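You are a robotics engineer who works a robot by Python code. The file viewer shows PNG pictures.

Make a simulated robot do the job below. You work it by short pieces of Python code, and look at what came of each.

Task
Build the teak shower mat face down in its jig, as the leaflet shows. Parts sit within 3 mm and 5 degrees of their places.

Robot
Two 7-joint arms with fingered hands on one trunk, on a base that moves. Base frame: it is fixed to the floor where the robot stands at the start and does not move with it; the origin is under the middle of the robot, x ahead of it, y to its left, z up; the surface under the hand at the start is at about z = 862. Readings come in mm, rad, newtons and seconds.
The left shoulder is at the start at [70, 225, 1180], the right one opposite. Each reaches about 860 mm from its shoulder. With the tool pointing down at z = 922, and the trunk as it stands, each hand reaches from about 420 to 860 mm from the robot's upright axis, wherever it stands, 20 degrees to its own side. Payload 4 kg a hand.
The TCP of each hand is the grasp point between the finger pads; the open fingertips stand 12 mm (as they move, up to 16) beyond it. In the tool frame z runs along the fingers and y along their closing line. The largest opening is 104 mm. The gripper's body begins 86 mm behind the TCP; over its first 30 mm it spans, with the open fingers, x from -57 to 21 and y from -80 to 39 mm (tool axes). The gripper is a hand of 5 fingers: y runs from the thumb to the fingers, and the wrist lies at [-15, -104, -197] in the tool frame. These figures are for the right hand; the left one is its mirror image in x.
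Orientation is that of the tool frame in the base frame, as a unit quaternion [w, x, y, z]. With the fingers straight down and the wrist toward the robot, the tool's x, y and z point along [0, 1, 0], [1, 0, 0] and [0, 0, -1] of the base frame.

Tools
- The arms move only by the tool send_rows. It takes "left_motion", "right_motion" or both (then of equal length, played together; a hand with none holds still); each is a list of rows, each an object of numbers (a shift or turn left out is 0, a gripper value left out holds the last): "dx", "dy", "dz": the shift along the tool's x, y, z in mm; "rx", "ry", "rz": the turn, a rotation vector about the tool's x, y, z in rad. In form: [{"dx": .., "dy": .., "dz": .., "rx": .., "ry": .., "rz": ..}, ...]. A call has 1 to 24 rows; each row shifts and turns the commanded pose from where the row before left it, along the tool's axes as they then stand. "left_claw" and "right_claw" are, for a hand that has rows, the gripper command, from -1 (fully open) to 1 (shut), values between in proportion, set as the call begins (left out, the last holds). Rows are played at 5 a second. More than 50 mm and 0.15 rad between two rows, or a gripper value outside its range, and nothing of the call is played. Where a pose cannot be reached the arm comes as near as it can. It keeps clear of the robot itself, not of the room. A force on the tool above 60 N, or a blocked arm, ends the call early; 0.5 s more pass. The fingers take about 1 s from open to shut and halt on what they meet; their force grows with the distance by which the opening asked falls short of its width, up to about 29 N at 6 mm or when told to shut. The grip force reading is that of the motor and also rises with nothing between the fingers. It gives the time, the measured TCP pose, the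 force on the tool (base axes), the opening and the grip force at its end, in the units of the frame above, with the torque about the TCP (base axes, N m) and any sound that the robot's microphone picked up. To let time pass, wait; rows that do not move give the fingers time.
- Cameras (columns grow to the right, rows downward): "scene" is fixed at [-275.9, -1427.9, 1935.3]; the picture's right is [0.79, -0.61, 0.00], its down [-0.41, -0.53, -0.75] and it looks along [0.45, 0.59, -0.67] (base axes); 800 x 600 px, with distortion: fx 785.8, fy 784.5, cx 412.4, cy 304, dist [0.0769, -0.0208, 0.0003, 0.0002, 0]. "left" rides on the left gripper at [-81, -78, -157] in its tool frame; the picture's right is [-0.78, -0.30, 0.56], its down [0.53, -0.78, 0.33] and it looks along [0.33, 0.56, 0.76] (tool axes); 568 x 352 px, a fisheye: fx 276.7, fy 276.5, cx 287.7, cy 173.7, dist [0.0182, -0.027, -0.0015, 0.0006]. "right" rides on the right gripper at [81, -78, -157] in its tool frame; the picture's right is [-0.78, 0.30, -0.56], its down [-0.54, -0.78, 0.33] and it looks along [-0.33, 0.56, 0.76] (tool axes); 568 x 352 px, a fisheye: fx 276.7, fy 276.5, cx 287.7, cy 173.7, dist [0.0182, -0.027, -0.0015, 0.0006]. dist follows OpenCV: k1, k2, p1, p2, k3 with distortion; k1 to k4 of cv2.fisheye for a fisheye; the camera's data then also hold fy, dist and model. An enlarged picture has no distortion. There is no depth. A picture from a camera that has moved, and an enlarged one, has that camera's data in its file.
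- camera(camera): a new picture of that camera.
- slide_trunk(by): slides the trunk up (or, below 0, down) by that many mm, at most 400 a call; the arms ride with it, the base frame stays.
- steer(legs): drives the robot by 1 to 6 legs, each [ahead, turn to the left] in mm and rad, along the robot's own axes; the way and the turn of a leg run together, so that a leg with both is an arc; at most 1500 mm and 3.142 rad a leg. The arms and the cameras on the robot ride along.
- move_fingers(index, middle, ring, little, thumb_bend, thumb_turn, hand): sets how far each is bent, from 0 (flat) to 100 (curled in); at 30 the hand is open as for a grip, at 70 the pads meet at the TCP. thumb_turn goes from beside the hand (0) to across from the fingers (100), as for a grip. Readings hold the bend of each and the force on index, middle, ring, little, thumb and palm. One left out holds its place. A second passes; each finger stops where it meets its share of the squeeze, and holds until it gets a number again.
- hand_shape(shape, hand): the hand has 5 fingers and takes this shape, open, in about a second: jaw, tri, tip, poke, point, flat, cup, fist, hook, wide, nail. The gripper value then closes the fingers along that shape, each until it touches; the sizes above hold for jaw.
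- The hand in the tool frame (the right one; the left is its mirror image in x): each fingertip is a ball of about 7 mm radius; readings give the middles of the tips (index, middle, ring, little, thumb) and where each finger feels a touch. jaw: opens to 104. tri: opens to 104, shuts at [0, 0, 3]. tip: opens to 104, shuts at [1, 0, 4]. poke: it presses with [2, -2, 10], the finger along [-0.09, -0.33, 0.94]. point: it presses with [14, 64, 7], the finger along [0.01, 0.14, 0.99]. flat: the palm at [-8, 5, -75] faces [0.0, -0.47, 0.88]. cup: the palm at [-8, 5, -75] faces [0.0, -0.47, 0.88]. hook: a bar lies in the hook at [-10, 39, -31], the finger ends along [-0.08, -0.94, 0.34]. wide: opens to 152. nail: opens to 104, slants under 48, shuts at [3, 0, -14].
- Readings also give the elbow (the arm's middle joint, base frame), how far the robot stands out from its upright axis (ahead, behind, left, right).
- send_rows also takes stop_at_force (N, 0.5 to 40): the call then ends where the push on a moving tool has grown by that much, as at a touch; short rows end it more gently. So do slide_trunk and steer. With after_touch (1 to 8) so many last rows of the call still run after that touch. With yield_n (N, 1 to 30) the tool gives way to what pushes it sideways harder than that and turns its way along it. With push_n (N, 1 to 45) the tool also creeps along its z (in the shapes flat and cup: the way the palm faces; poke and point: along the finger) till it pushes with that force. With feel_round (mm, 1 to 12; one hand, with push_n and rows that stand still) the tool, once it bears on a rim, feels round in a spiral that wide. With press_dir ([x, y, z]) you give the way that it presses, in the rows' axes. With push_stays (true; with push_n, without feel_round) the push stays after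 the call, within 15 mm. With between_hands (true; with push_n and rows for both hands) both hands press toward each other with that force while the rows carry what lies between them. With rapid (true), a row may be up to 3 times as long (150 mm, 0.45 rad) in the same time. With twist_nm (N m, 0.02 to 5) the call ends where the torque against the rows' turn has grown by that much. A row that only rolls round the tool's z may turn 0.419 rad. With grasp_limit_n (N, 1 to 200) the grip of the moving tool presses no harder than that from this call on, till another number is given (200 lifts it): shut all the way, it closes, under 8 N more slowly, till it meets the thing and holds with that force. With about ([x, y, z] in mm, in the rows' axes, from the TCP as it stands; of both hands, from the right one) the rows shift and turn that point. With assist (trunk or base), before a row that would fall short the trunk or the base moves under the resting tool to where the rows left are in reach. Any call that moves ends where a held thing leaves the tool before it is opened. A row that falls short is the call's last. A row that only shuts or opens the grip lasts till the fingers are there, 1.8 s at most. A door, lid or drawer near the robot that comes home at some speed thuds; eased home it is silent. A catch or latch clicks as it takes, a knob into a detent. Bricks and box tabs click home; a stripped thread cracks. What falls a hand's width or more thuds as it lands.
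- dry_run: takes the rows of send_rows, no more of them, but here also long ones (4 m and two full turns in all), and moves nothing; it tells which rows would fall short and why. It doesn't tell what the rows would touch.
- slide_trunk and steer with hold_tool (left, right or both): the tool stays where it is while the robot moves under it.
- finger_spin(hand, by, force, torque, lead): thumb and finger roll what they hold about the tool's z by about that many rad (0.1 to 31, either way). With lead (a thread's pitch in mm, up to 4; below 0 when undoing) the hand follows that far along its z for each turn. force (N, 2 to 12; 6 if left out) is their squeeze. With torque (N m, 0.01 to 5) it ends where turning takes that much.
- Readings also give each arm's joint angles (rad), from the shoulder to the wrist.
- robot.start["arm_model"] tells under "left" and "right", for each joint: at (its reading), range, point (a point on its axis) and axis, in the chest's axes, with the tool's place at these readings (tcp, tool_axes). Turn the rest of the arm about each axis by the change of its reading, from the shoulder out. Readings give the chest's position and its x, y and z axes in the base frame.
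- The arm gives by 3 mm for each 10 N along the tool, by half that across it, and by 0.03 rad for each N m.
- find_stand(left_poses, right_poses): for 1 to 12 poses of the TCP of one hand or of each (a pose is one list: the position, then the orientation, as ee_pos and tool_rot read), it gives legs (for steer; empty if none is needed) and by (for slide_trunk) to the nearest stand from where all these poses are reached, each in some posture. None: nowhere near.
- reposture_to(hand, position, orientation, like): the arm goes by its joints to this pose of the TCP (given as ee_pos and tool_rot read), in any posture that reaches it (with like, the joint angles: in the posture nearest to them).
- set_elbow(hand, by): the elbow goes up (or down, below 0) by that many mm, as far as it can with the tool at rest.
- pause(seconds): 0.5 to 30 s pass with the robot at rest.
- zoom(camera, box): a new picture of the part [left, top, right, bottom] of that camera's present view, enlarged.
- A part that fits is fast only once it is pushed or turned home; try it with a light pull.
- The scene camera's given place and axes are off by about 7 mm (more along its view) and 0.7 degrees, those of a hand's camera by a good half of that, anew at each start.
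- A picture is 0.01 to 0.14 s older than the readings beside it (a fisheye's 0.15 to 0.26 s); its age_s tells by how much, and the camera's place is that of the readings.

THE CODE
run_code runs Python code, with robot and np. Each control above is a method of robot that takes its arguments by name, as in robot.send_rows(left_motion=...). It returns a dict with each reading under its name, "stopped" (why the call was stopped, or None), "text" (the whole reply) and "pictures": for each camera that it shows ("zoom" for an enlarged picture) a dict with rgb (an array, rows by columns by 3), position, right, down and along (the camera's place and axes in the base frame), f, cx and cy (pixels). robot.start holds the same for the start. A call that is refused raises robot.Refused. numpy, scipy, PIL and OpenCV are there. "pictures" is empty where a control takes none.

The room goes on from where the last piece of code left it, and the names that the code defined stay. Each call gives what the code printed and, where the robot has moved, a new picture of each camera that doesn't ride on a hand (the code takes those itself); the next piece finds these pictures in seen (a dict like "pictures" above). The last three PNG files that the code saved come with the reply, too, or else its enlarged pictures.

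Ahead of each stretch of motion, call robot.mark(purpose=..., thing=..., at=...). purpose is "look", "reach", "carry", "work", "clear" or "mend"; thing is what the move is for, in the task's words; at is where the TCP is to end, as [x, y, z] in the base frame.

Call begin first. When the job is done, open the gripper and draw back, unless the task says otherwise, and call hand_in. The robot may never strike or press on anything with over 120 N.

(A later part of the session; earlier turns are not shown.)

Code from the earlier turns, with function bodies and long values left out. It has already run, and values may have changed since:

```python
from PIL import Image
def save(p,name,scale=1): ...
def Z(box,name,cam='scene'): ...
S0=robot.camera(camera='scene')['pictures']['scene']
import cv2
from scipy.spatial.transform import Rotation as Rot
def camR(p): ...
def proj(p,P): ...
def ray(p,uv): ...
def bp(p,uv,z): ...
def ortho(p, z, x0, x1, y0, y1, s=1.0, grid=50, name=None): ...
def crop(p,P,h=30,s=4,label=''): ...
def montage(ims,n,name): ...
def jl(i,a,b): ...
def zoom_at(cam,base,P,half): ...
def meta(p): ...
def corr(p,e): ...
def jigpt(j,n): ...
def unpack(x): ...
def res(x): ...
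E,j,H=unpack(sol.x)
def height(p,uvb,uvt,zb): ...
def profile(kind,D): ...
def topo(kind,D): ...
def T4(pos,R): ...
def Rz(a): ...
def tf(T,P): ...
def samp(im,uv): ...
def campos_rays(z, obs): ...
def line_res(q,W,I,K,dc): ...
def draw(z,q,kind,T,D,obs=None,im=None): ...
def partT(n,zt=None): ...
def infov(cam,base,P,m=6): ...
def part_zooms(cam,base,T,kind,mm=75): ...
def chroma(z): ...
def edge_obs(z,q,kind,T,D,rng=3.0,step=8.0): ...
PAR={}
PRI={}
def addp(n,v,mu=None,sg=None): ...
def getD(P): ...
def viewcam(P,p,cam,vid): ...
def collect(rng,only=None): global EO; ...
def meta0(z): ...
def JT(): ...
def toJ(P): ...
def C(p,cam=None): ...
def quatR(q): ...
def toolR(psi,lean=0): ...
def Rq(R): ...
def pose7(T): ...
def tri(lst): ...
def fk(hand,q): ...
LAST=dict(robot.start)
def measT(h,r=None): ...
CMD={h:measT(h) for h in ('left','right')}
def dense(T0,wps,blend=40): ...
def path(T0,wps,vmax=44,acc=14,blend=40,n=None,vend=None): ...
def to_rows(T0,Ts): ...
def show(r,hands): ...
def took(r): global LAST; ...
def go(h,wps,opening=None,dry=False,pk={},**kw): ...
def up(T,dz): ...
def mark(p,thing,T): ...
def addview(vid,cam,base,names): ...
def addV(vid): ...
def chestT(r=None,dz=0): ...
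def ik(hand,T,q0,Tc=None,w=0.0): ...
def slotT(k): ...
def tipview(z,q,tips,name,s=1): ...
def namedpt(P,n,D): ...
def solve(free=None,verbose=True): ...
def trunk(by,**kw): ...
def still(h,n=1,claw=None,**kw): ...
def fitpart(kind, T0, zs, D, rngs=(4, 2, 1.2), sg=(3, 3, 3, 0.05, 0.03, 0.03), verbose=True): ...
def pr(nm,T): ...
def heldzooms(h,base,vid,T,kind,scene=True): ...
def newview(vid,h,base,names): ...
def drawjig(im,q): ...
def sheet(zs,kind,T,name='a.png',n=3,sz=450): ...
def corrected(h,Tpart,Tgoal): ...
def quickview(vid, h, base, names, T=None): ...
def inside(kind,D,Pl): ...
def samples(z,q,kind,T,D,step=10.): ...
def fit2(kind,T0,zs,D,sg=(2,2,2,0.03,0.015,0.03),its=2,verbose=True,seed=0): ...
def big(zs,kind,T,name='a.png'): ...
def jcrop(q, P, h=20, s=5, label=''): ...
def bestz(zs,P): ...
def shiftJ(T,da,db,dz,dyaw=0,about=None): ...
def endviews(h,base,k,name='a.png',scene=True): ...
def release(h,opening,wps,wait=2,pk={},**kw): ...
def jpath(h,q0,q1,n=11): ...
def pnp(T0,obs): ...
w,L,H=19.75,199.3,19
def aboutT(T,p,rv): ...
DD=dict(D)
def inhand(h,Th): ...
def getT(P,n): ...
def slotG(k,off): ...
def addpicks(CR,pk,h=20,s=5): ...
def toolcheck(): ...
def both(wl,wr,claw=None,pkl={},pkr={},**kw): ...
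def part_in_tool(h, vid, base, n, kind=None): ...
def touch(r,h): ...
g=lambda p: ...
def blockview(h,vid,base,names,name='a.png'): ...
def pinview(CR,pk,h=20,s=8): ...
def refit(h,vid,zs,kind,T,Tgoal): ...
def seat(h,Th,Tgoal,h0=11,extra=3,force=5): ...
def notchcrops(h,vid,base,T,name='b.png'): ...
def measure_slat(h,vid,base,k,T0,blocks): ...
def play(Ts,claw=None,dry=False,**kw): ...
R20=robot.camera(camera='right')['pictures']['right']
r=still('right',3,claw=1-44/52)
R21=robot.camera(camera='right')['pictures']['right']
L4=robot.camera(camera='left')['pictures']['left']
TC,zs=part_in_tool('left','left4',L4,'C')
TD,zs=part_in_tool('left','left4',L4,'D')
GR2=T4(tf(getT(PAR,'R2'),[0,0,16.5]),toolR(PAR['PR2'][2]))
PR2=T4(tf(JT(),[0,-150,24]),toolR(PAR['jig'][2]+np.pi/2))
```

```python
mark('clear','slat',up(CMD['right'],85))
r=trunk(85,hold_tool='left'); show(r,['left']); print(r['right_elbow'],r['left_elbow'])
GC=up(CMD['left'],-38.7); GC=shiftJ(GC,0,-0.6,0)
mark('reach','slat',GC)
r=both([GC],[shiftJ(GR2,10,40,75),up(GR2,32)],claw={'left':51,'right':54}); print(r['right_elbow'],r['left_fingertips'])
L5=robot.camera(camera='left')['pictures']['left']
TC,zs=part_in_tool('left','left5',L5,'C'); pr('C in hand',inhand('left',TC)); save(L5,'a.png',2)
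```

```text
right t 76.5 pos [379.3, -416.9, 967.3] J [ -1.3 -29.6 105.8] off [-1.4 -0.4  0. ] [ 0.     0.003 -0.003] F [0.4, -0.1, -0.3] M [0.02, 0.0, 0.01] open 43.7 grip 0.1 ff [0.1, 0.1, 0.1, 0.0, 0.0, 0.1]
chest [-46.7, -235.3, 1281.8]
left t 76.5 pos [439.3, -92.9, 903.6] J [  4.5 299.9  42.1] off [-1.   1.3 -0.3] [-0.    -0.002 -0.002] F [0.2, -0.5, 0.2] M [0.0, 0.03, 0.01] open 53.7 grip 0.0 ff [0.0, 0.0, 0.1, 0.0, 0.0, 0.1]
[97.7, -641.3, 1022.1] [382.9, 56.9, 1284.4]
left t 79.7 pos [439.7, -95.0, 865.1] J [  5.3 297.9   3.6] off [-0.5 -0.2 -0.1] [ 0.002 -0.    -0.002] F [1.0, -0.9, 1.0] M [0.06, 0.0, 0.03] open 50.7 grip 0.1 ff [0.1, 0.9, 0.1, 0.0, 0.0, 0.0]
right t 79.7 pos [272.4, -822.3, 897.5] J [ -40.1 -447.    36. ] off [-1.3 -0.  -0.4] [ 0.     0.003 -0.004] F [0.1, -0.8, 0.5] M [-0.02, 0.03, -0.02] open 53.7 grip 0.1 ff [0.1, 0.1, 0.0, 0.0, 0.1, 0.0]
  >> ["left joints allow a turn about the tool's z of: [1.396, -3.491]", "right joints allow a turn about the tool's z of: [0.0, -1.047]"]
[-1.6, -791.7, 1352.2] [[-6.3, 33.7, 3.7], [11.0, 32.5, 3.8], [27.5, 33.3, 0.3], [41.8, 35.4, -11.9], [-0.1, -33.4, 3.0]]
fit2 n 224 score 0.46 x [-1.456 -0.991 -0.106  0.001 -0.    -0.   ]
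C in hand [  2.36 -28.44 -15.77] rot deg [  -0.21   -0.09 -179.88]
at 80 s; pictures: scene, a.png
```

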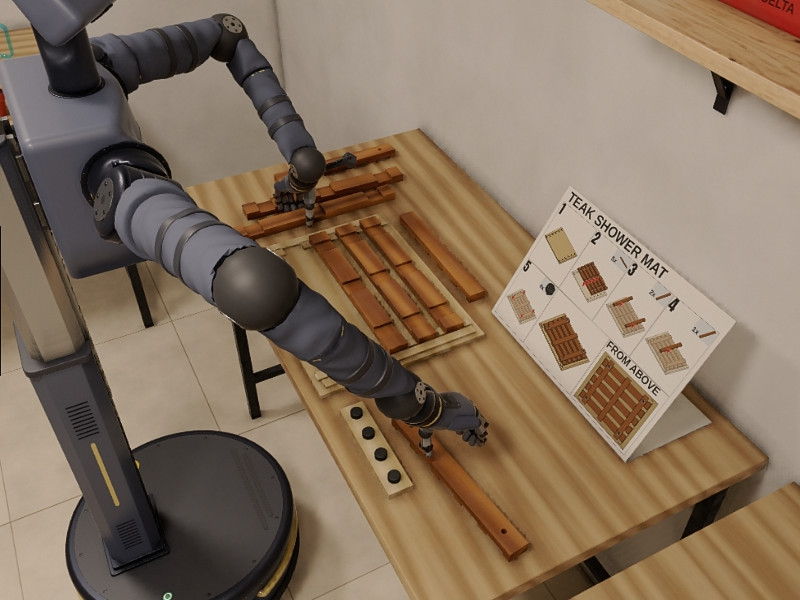

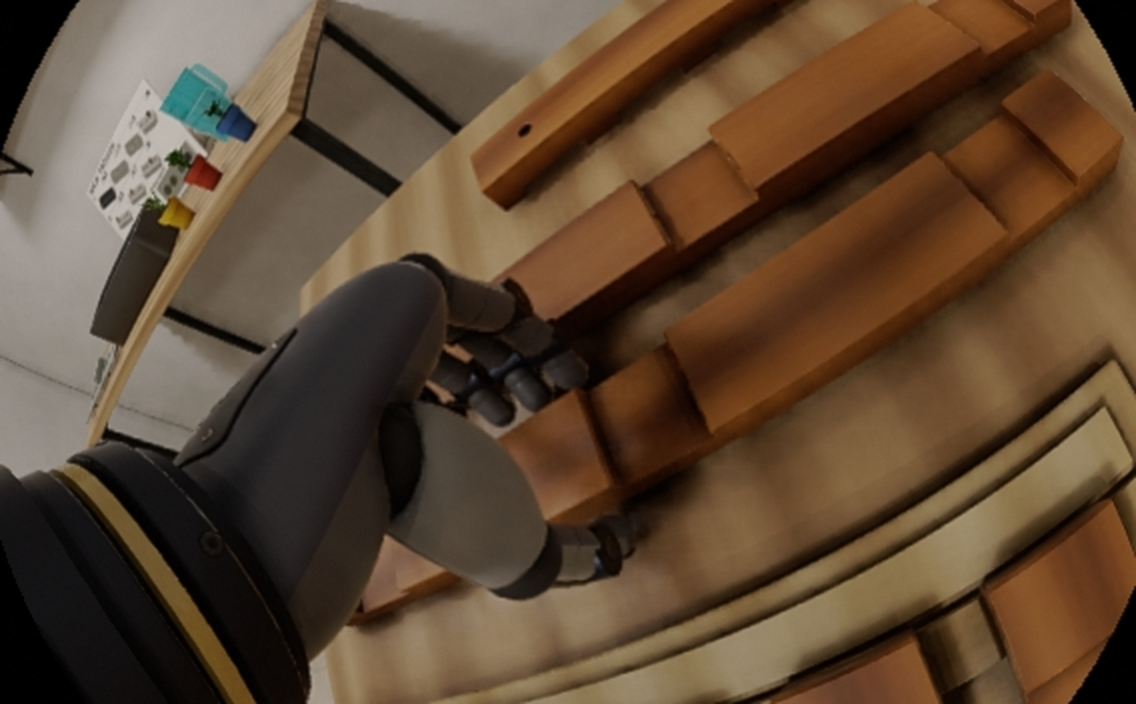

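```python
print(LAST['right_joint angles']); print(LAST['text'][-600:])
R22=robot.camera(camera='right')['pictures']['right']; save(R22,'a.png',2)
S2=robot.camera(camera='scene')['pictures']['scene']
a=ortho(corr(S0,E['scene']),870,100,450,-1080,-600,1.6,50); b=ortho(corr(S2,E['scene']),870,100,450,-1080,-600,1.6,50)
Image.fromarray(np.vstack([a,b])).save('b.png')
```

```text
[-0.607, 1.89, -0.36, 1.707, 0.977, 0.089, 0.768]
ips: [[6.0, 34.2, 3.8], [-11.3, 33.7, 3.8], [-27.5, 33.5, 0.0], [-42.1, 36.7, -12.1], [0.2, -35.1, 2.4]]
right_joint angles: [-0.607, 1.89, -0.36, 1.707, 0.977, 0.089, 0.768]
right_elbow: [-1.6, -791.7, 1352.2]
left joints allow a turn about the tool's z of: [1.396, -3.491]
right joints allow a turn about the tool's z of: [0.0, -1.047]
trunk travel left (down, up): [-777.0, 163.0]
robot x, y, heading: [-45.8, -240.0, -0.175]
stands out: [485.0, 270.0, 434.0, 614.0]
chest position: [-46.2, -234.5, 1282.6]
chest axes: [[0.9846, -0.1746, -0.0001], [0.1746, 0.9846, 0.0001], [0.0001, -0.0001, 1.0]]
at 80 s; pictures: a.png, b.png
```

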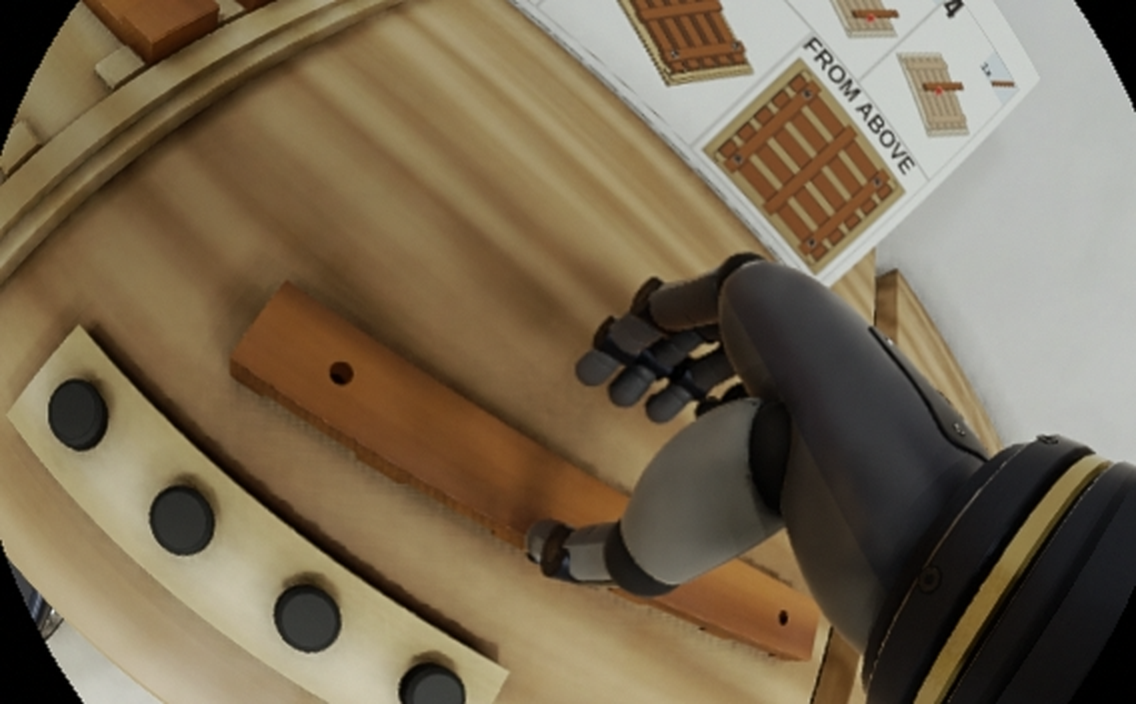

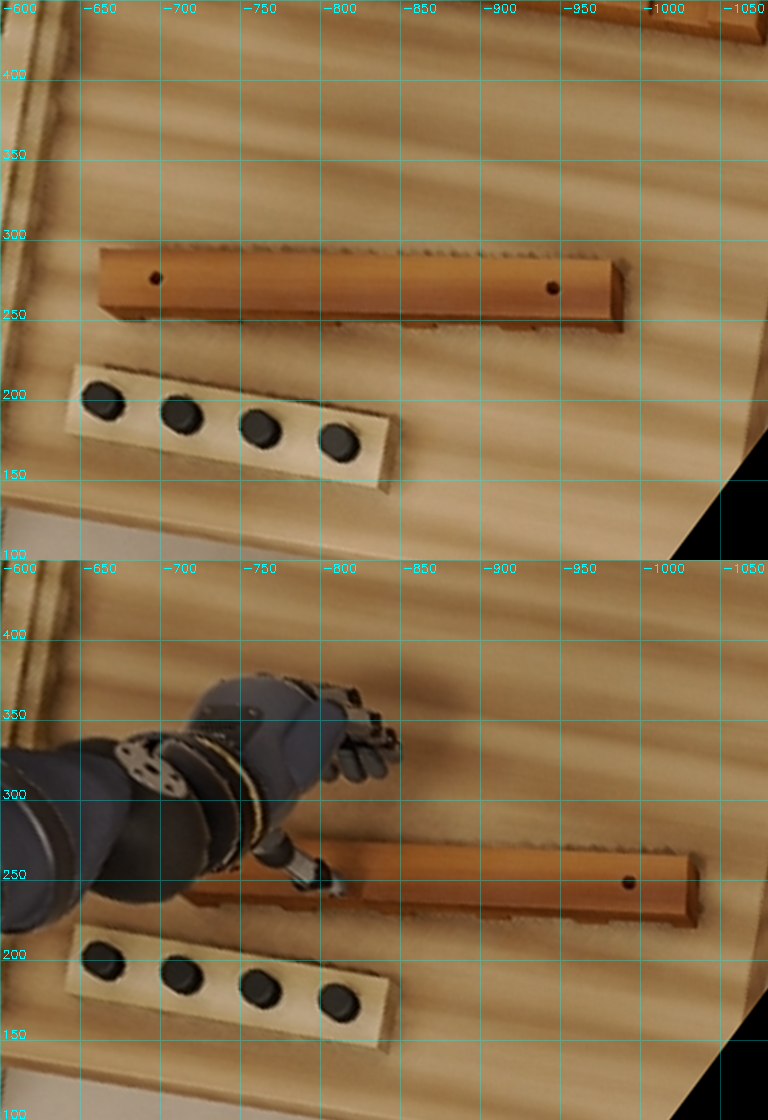

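```python
r=still('left',1,claw=1); print(r['left_fingertips'],touch(r,'left'))
ff=r['left_finger forces']; ok=min(ff[:3])>2 and ff[4]>22 and abs(r['left_fingertips'][4][1]+24)<4.5
print('ok',ok)
INH=np.linalg.inv(measT('left'))@TC
if ok:
    TG=slotT(-1)@np.linalg.inv(INH)
    if TG[0,1]<0: INH=INH@T4([0,0,0],Rz(np.pi)); TG=slotT(-1)@np.linalg.inv(INH)
    print(toJ(TG[:3,3]),TG[:3,1])
    W1=up(CMD['left'],95); W2=up(TG,85); W3=up(TG,27)
    def carry(h,lift,top,low,n=24,blend=30):
        # straight up, turn only while high, straight down
        Ts=path(CMD[h],[lift,top,low],vmax=40,acc=11,blend=blend,vend=8); return Ts
    Ts=carry('left',W1,W2,W3); print(len(Ts)); play({'left':Ts},dry=True)
```

```text
left t 81.2 pos [439.4, -95.3, 864.6] J [  5.  297.5   3.1] off [-0.8 -0.5 -0.6] [-0.    -0.002 -0.002] F [-0.2, 0.0, 0.3] M [-0.02, 0.02, -0.05] open 31.2 grip 28.9 ff [15.6, 8.6, 3.8, 0.1, 27.7, 0.0]
  >> ["left joints allow a turn about the tool's z of: [1.396, -3.491]"]
[[-5.9, 23.5, 4.2], [11.5, 23.9, 4.4], [28.0, 23.8, -0.4], [42.9, 19.4, -12.1], [-1.4, -25.2, 2.8]] ['left_touch: [[-5.7, 19.8, 4.1], [11.3, 19.4, 4.4], [27.9, 18.5, -0.5], -, [-1.4, -20.6, 3.6]]']
ok True
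[-64.578  28.681  15.289] [ 0.986 -0.167  0.001]
22
every row is in reach
left fingertips at the last pose, as now bent (base frame): [[349.0, -359.0, 900.0], [352.0, -342.0, 900.0], [354.0, -325.0, 904.0], [353.0, -311.0, 915.0], [301.0, -346.0, 900.0]]
at 81 s; pictures: scene
```

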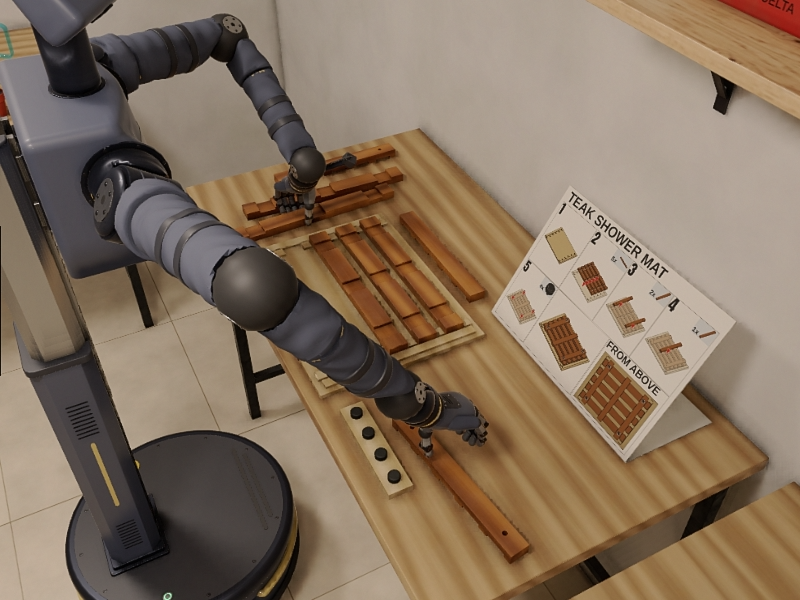

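```python
mark('carry','slat',TG)
r=play({'left':Ts}); print(r['left_fingertips'],touch(r,'left'),r['left_joint angles'],r['left_elbow'])
L6=robot.camera(camera='left')['pictures']['left']; save(L6,'c.png',2)
T0=measT('left')@INH@T4([0,0,-1],Rot.from_rotvec([0.04,0,0]).as_matrix())
CR=blockview('left','left6',L6,['JL4','JR4'])
zs=heldzooms('left',L6,'left6',T0,'slat')
Th=fit2('slat',T0,zs,DD,sg=(2,2,2,0.025,0.02,0.025),its=3); pr('in slot',np.linalg.inv(slotT(-1))@Th); pr('in hand',inhand('left',Th))
notchcrops('left','left6',L6,Th)
```

```text
left t 86.0 pos [326.7, -349.0, 903.2] J [-64.4  28.8  41.7] off [ 0.2  0.  -0.6] [ 0.004 -0.003  0.002] F [0.4, 0.8, -2.1] M [0.04, -0.04, 0.0] open 30.1 grip 29.0 ff [14.7, 9.1, 4.3, 0.4, 28.1, 0.0]
  >> ["left joints allow a turn about the tool's z of: [1.92, -5.236]"]
[[-5.9, 23.5, 4.2], [11.5, 23.9, 4.4], [27.3, 23.7, -0.6], [42.0, 19.8, -12.0], [-1.4, -25.2, 2.8]] ['left_touch: [[-6.5, 19.9, 2.9], [11.5, 20.6, 3.5], [26.5, 19.4, 0.3], [43.2, 19.5, -6.4], [-0.2, -20.5, 3.0]]'] [1.534, 0.0, -2.152, 2.005, -2.426, 1.457, -0.864] [383.4, -101.0, 1253.9]
fit2 n 389 score 0.31 x [ 0.163  0.231  0.125 -0.014 -0.004  0.025]
in slot [ 0.44  0.37 25.44] rot deg [ 1.72 -0.36  1.55]
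in hand [  2.9  -28.43 -16.19] rot deg [ 1.55 -0.21  1.57]
at 86 s; pictures: scene, c.png, a.png, b.png
```

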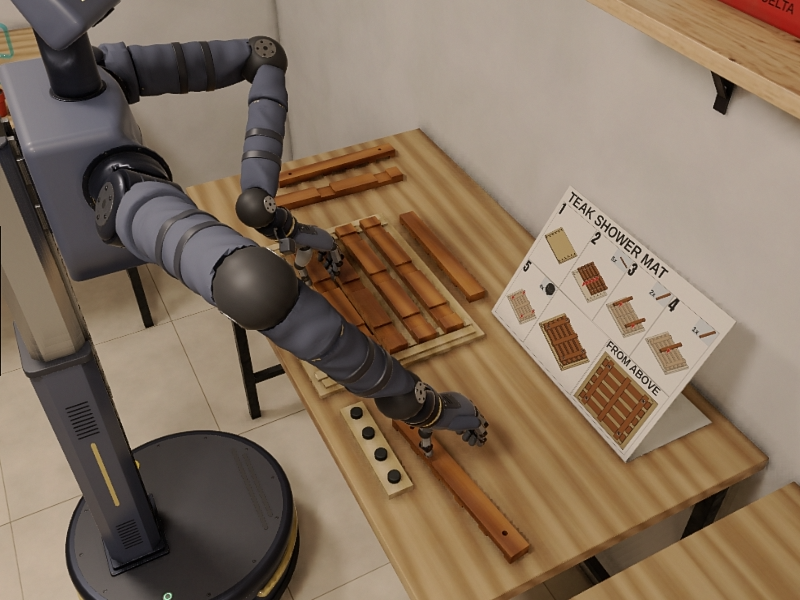

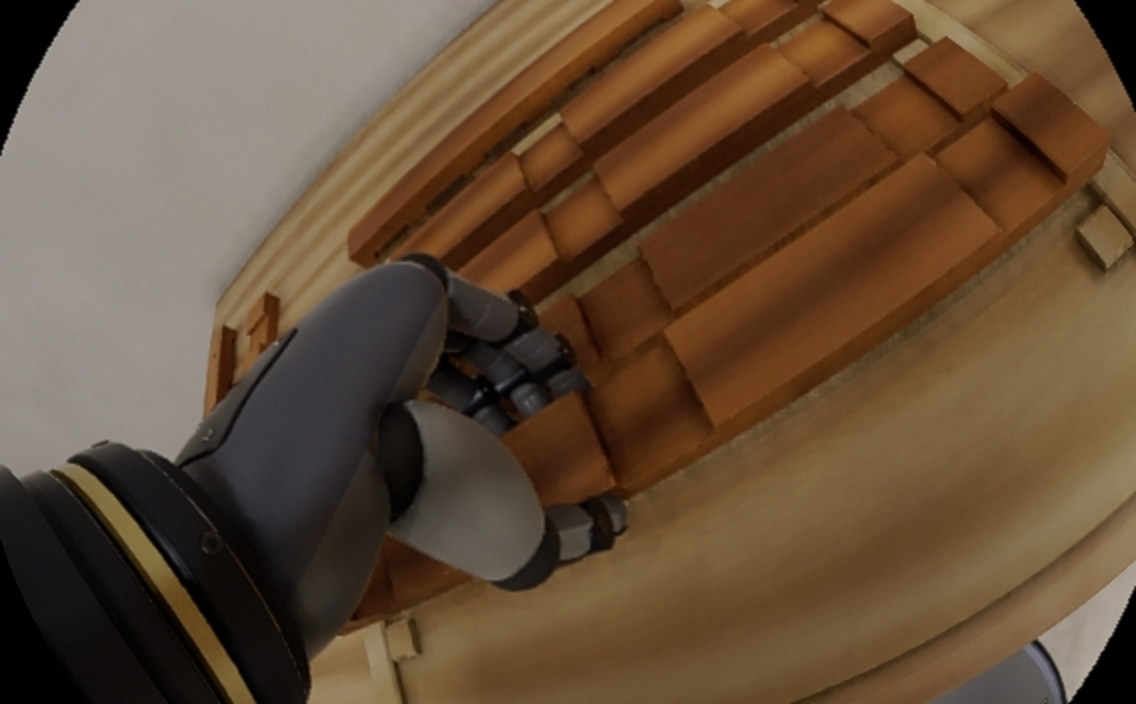

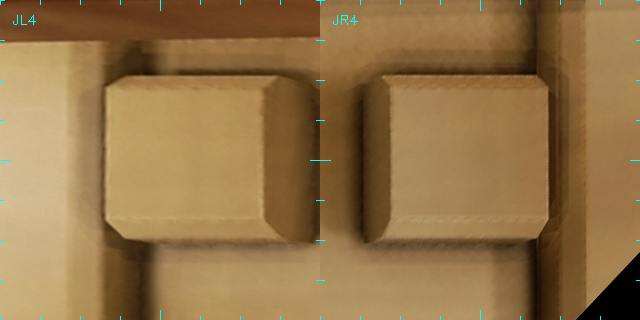

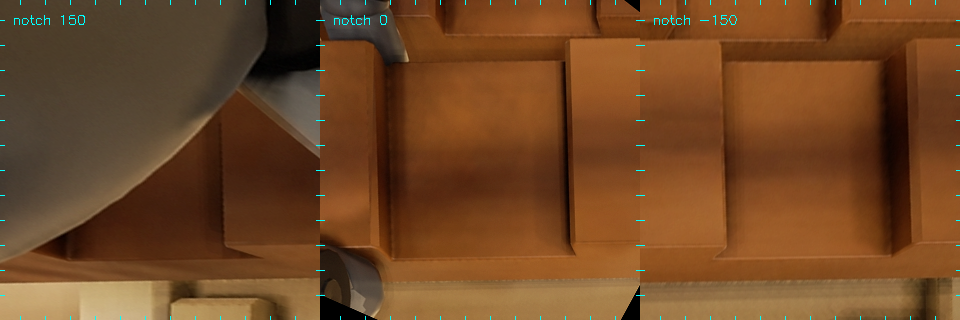

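```python
CR2=blockview('left','left6',L6,['JR1','JR2','JL5','JR5'])
ims=[]
for l in (150,0,-150):
    P=tf(Th,[-w,l,DD['sH']-DD['sD']]); z=zoom_at('left',corr(L6,E['left']),P,45); im=jcrop(viewcam(PAR,z,'left','left6'),P,25,14,'near edge %d'%l); ims.append(np.clip(im[230:470].astype(float)*1.5,0,255).astype(np.uint8))
Image.fromarray(np.vstack(ims)).save('b.png')
```

```text
at 86 s; pictures: a.png, b.png
```

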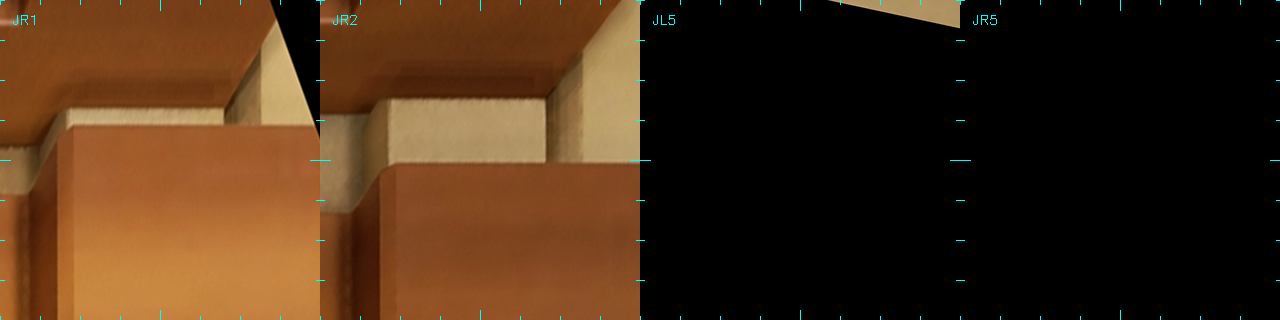

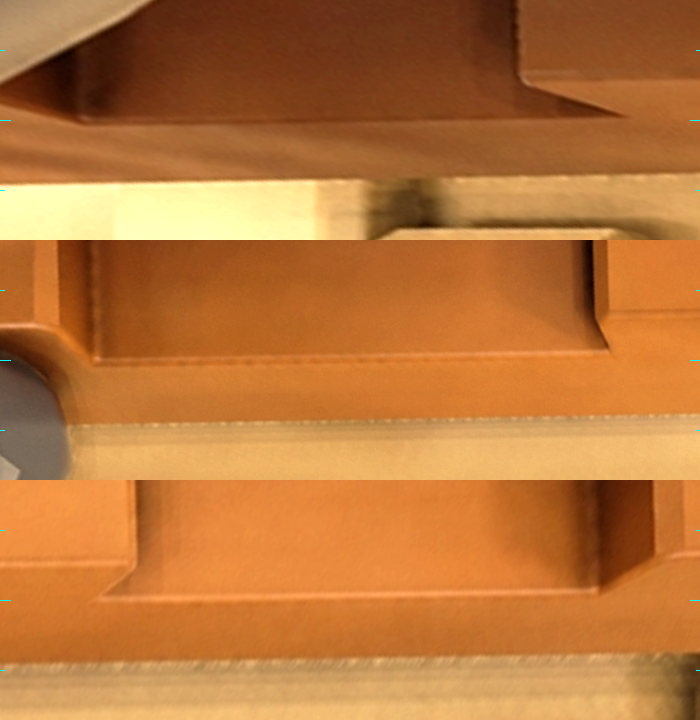

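```python
mu,sg=PRI['Vleft6']; PRI['Vleft6']=(mu,np.array([2,2,2,0.002,0.002,0.002]))
q_old=viewcam(PAR,L6,'left','left6')
pinview(CR+CR2[:2],[(184.5,152.5),(149,153.5),(145,173),(147,164.5)])
q_new=viewcam(PAR,L6,'left','left6')
def camT(q): return T4(q['position'],camR(q).T)
Tp=camT(q_new)@np.linalg.inv(camT(q_old))@Th; pr('carried with camera',np.linalg.inv(slotT(-1))@Tp)
print('cam in tool',tf(np.linalg.inv(measT('left')),q_new['position']))
Th,zs=refit('left','left6',zs,'slat',Tp,slotT(-1))
T1=corrected('left',Th,up(slotT(-1),8.5))
r=go('left',[T1],pk=dict(n=4))
L7=robot.camera(camera='left')['pictures']['left']
CR,zs,Th=measure_slat('left','left7',L7,-1,up(slotT(-1),7.5),['JL4','JR4'])
```

```text
left6 view shift [-0.707  0.495 -2.812 -0.001  0.001  0.   ] cost 2.4
carried with camera [-1.12  0.33 27.92] rot deg [ 1.75 -0.42  1.55]
cam in tool [ -83.025  -77.14  -161.568]
fit2 n 386 score 0.29 x [ 0.289 -0.749 -1.393  0.     0.002 -0.   ]
off goal [-0.8  -0.37 26.5 ] rot deg [ 1.75 -0.31  1.54]
left t 87.2 pos [328.9, -349.1, 884.3] J [-62.2  29.   22.8] off [ 0.6 -0.7 -0.6] [-0.002 -0.003  0.   ] F [-0.3, 0.4, -1.6] M [0.04, 0.03, 0.01] open 30.1 grip 29.4 ff [14.8, 9.1, 4.3, 0.2, 28.3, 0.0]
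  >> ["left joints allow a turn about the tool's z of: [1.92, -5.411]"]
fit2 n 368 score 0.30 x [ 0.977 -0.278  0.608  0.001  0.004  0.001]
in slot [ 0.98 -0.28  8.11] rot deg [0.07 0.26 0.07]
in hand [  2.14 -28.75 -15.65] rot deg [1.95 0.17 1.72]
at 87 s; pictures: scene, a.png, b.png
```

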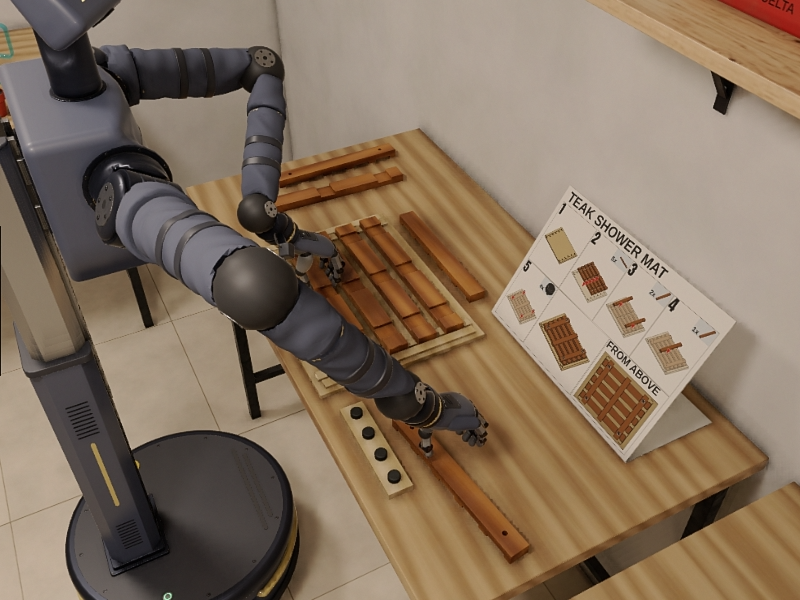

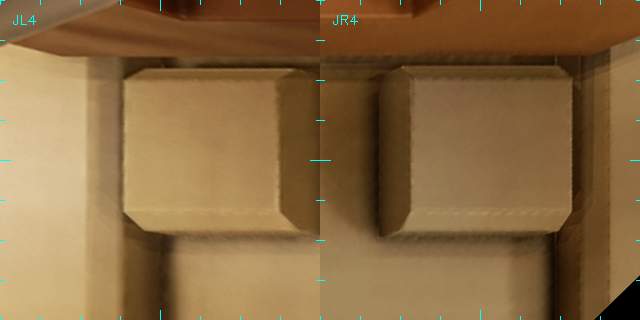

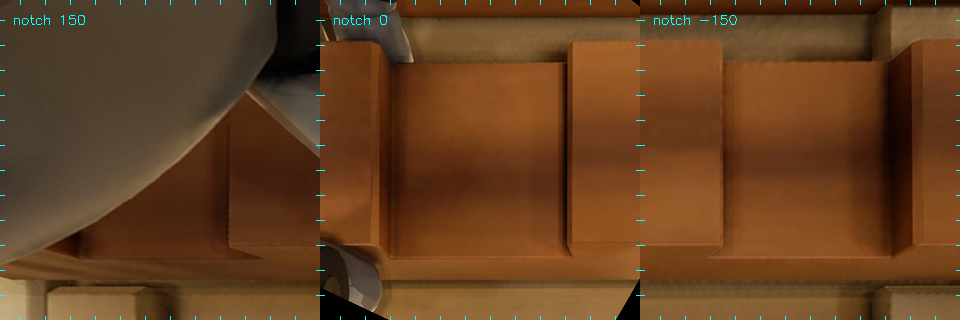

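```python
def pin_and_fit(h,vid,base,CR,pk,zs,T,Tgoal,kind='slat'):
    mu,sg=PRI['V'+vid]; PRI['V'+vid]=(mu,np.array([2,2,2,0.002,0.002,0.002]))
    q_old=viewcam(PAR,base,h,vid)
    T=fit2(kind,T,[a for a in zs if a[0]['cam']==h],DD,sg=(1.5,1.5,1.5,0.01,0.01,0.01),verbose=False)
    pinview(CR,pk); q_new=viewcam(PAR,base,h,vid)
    Tp=camT(q_new)@np.linalg.inv(camT(q_old))@T; pr('hand cam, pinned',np.linalg.inv(Tgoal)@Tp)
    print('cam in tool',tf(np.linalg.inv(measT(h)),q_new['position']))
    return refit(h,vid,zs,kind,Tp,Tgoal)
Th,zs=pin_and_fit('left','left7',L7,CR,[(202,146),(171.5,144)],zs,Th,slotT(-1))
big(zs[4:8],'slat',Th,'a.png')
R23=robot.camera(camera='right')['pictures']['right']
z=zoom_at('right',corr(R23,E['right']),tf(slotT(-1),[0,-199,8]),30); save(z,'b.png')
```

```text
left7 view shift [-2.107  2.484 -1.938  0.001  0.001 -0.001] cost 2.0
hand cam, pinned [-1.    2.4   8.83] rot deg [-0.26  0.31 -0.1 ]
cam in tool [ -80.58   -77.778 -161.024]
fit2 n 370 score 0.31 x [-0.645  0.869  1.39   0.002  0.002 -0.   ]
off goal [-1.63  3.28 10.22] rot deg [-0.14  0.43 -0.1 ]
at 87 s; pictures: a.png, b.png
```

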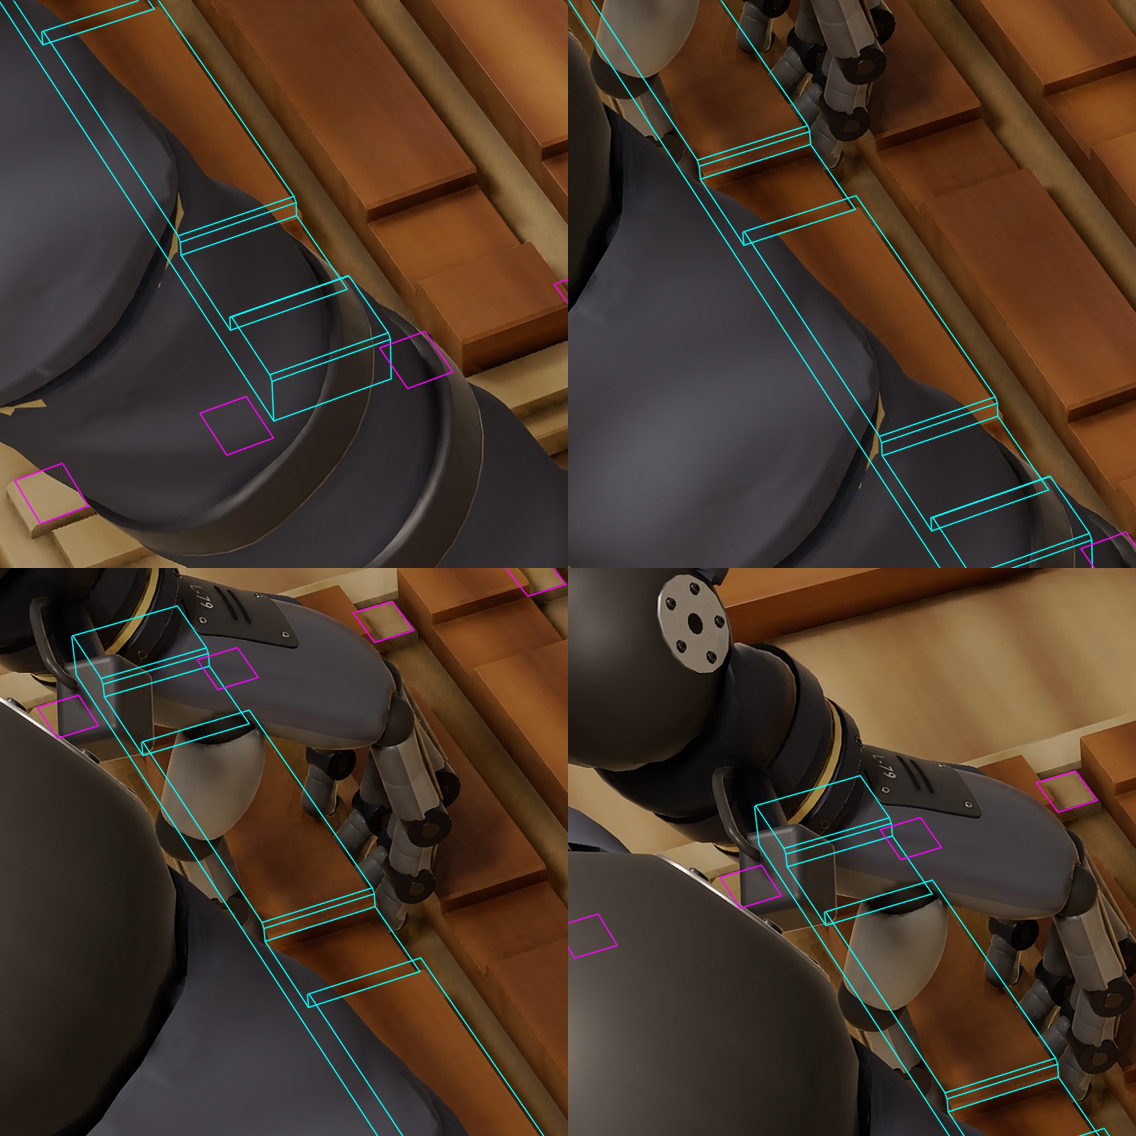

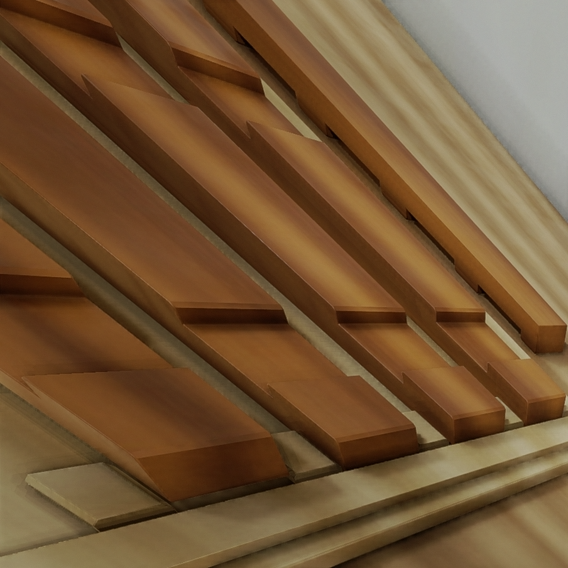

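```python
r=robot.pause(seconds=0.5); took(r); show(r,['left'])
L8=robot.camera(camera='left')['pictures']['left']; print(L8['position'],L7['position'],L8['along'],L7['along'])
CR,zs,Th=measure_slat('left','left8',L8,-1,up(slotT(-1),8),['JL4','JR4'])
```

```text
left t 87.7 pos [328.6, -349.0, 884.4] J [-62.5  29.1  22.9] off [ 0.3 -0.6 -0.5] [-0.003 -0.002  0.   ] F [0.0, 0.1, -2.7] M [0.09, 0.0, 0.02] open 30.1 grip 28.8 ff [14.8, 9.1, 4.4, 0.4, 28.1, 0.0]
[ 237.  -407.3 1043.6] [ 237.3 -407.5 1043.4] [ 0.602  0.194 -0.774] [ 0.603  0.195 -0.774]
fit2 n 372 score 0.30 x [ 0.704 -0.099  0.273 -0.001  0.002  0.002]
in slot [ 0.7  -0.1   8.27] rot deg [-0.07  0.14  0.14]
in hand [  2.2  -28.59 -15.62] rot deg [ 1.89 -0.03  1.79]
at 88 s; pictures: scene, a.png, b.png
```

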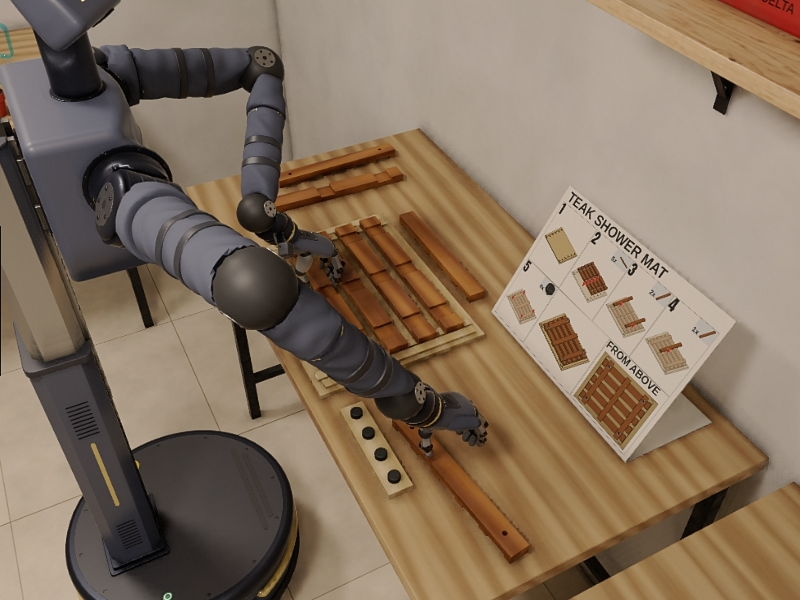

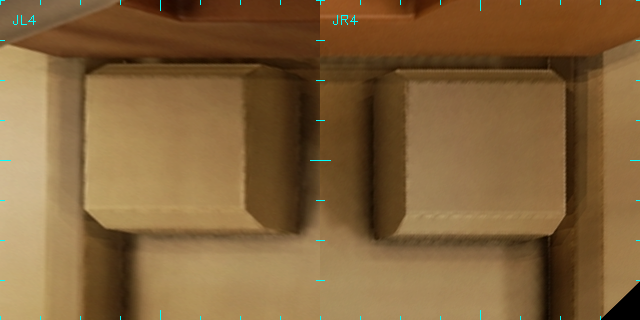

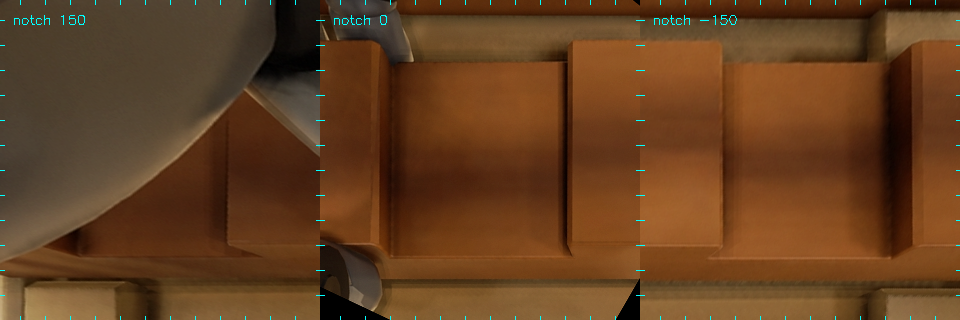

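```python
T1=shiftJ(CMD['left'],1.0,0.2,-1.5)
r=play({'left':[T1,up(T1,-1.8)]})
r=still('left',3,claw=1-43/52); print(touch(r,'left'))
L9=robot.camera(camera='left')['pictures']['left']
def endviews2(h,base,k,name='a.png'):
    ims=[]
    for l in (185,-185):
        P=tf(slotT(k),[0,l,8]); ims.append(np.clip(cv2.resize(zoom_at(h,corr(base,E[h]),P,36)['rgb'],(500,500))*1.3,0,255).astype(np.uint8))
    montage(ims,2,name)
endviews2('left',L9,-1)
zs=[(z,C(z)) for z in part_zooms('left',L9,slotT(-1),'slat')]
T=fit2('slat',slotT(-1),zs,DD,sg=(2,2,2.5,0.015,0.02,0.01)); pr('in slot',np.linalg.inv(slotT(-1))@T)
```

```text
left t 88.2 pos [327.2, -348.1, 882.8] J [-64.   29.7  21.3] off [-2.1  0.3  1.2] [-0.006 -0.007  0.   ] F [-0.5, 0.7, 4.5] M [0.08, -0.25, 0.04] open 29.9 grip 28.6 ff [14.4, 15.4, 4.5, 0.9, 29.4, 0.0]
  >> ["left joints allow a turn about the tool's z of: [1.92, -5.411]"]
left t 90.5 pos [328.0, -348.4, 884.7] J [-63.2  29.6  23.2] off [-1.3  0.   3.1] [-0.007 -0.003  0.   ] F [-0.8, -0.1, 0.3] M [0.02, -0.02, 0.0] open 43.9 grip 0.0 ff [0.0, 1.8, 0.0, 0.0, 0.1, 0.1]
  >> ["left joints allow a turn about the tool's z of: [1.92, -5.411]"]
['left_touch: [-, [11.1, 42.9, 1.4], -, -, -]']
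fit2 n 226 score 0.25 x [ 0.074  1.371  0.442 -0.005  0.013 -0.015]
in slot [0.07 1.37 0.44] rot deg [-0.29  0.75 -0.88]
at 90 s; pictures: scene, a.png
```

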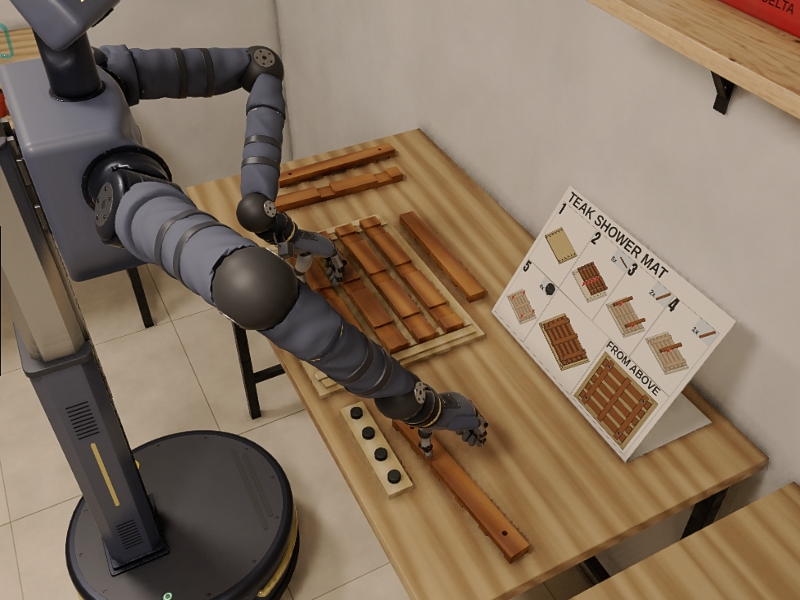

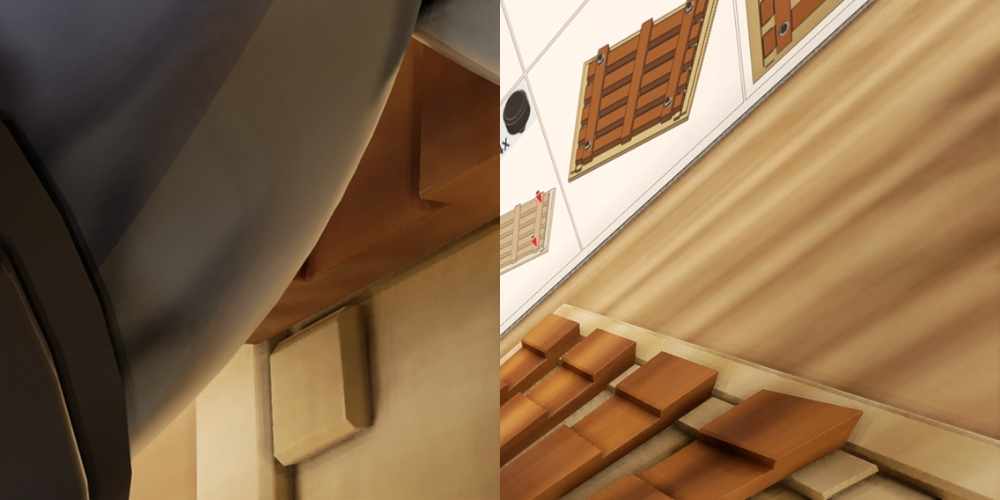

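```python
R24=robot.camera(camera='right')['pictures']['right']
z=zoom_at('right',corr(R24,E['right']),tf(slotT(-1),[0,-199,8]),30); save(z,'a.png')
CR=blockview('left','left9',L9,['JL4','JR4'],'b.png'); notchcrops('left','left9',L9,slotT(-1),'c.png')
```

```text
at 90 s; pictures: a.png, b.png, c.png
```

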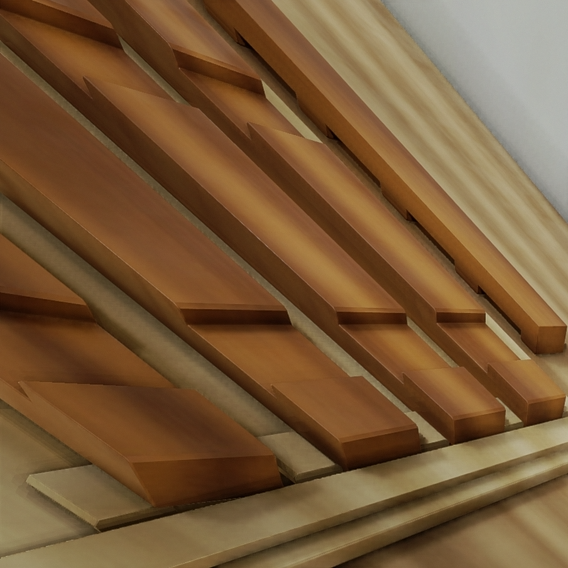

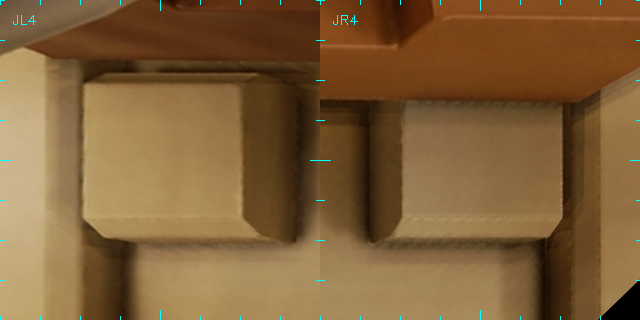

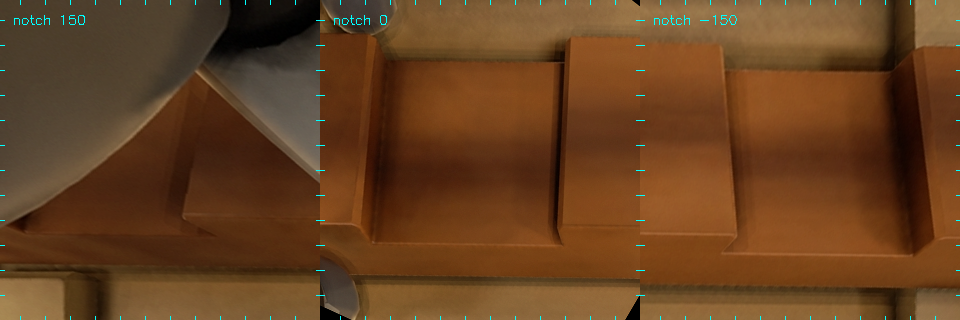

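```python
pinview(CR,[(162.5,149.5),(162,150.5)])
T0=slotT(-1)@T4([-1.5,1,3],Rot.from_rotvec([0,0.13,-0.012]).as_matrix())
zs=heldzooms('left',L9,'left9',T0,'slat')
Th=fit2('slat',T0,zs,DD,sg=(2,2,2,0.015,0.08,0.01),its=3); TS=np.linalg.inv(slotT(-1))@Th; pr('in slot',TS)
for l in (L,0,-L): print(l,np.round(tf(TS,[[-w,l,0],[w,l,0]]),1).tolist())
print('tips in slot',np.round(tf(np.linalg.inv(slotT(-1))@measT('left'),np.array(LAST['left_fingertips'])),1).tolist())
big([zs[0],zs[1],zs[3],zs[5]],'slat',Th,'a.png')
```

```text
left9 view shift [ 0.152  0.95  -0.67   0.001 -0.    -0.   ] cost 0.9
fit2 n 370 score 0.34 x [-1.213 -0.157  0.327 -0.001  0.018 -0.002]
in slot [-2.66  0.86  3.48] rot deg [-0.06  8.48 -0.78]
199.3 [[-19.5, 200.4, 6.0], [19.6, 199.9, 0.2]]
0 [[-22.2, 1.1, 6.4], [16.9, 0.6, 0.6]]
-199.3 [[-24.9, -198.2, 6.8], [14.2, -198.7, 1.0]]
tips in slot [[27.4, 23.3, 19.3], [29.2, 39.3, 19.7], [28.3, 55.2, 22.7], [30.9, 70.4, 34.0], [-31.4, 30.5, 20.9]]
at 90 s; pictures: a.png
```

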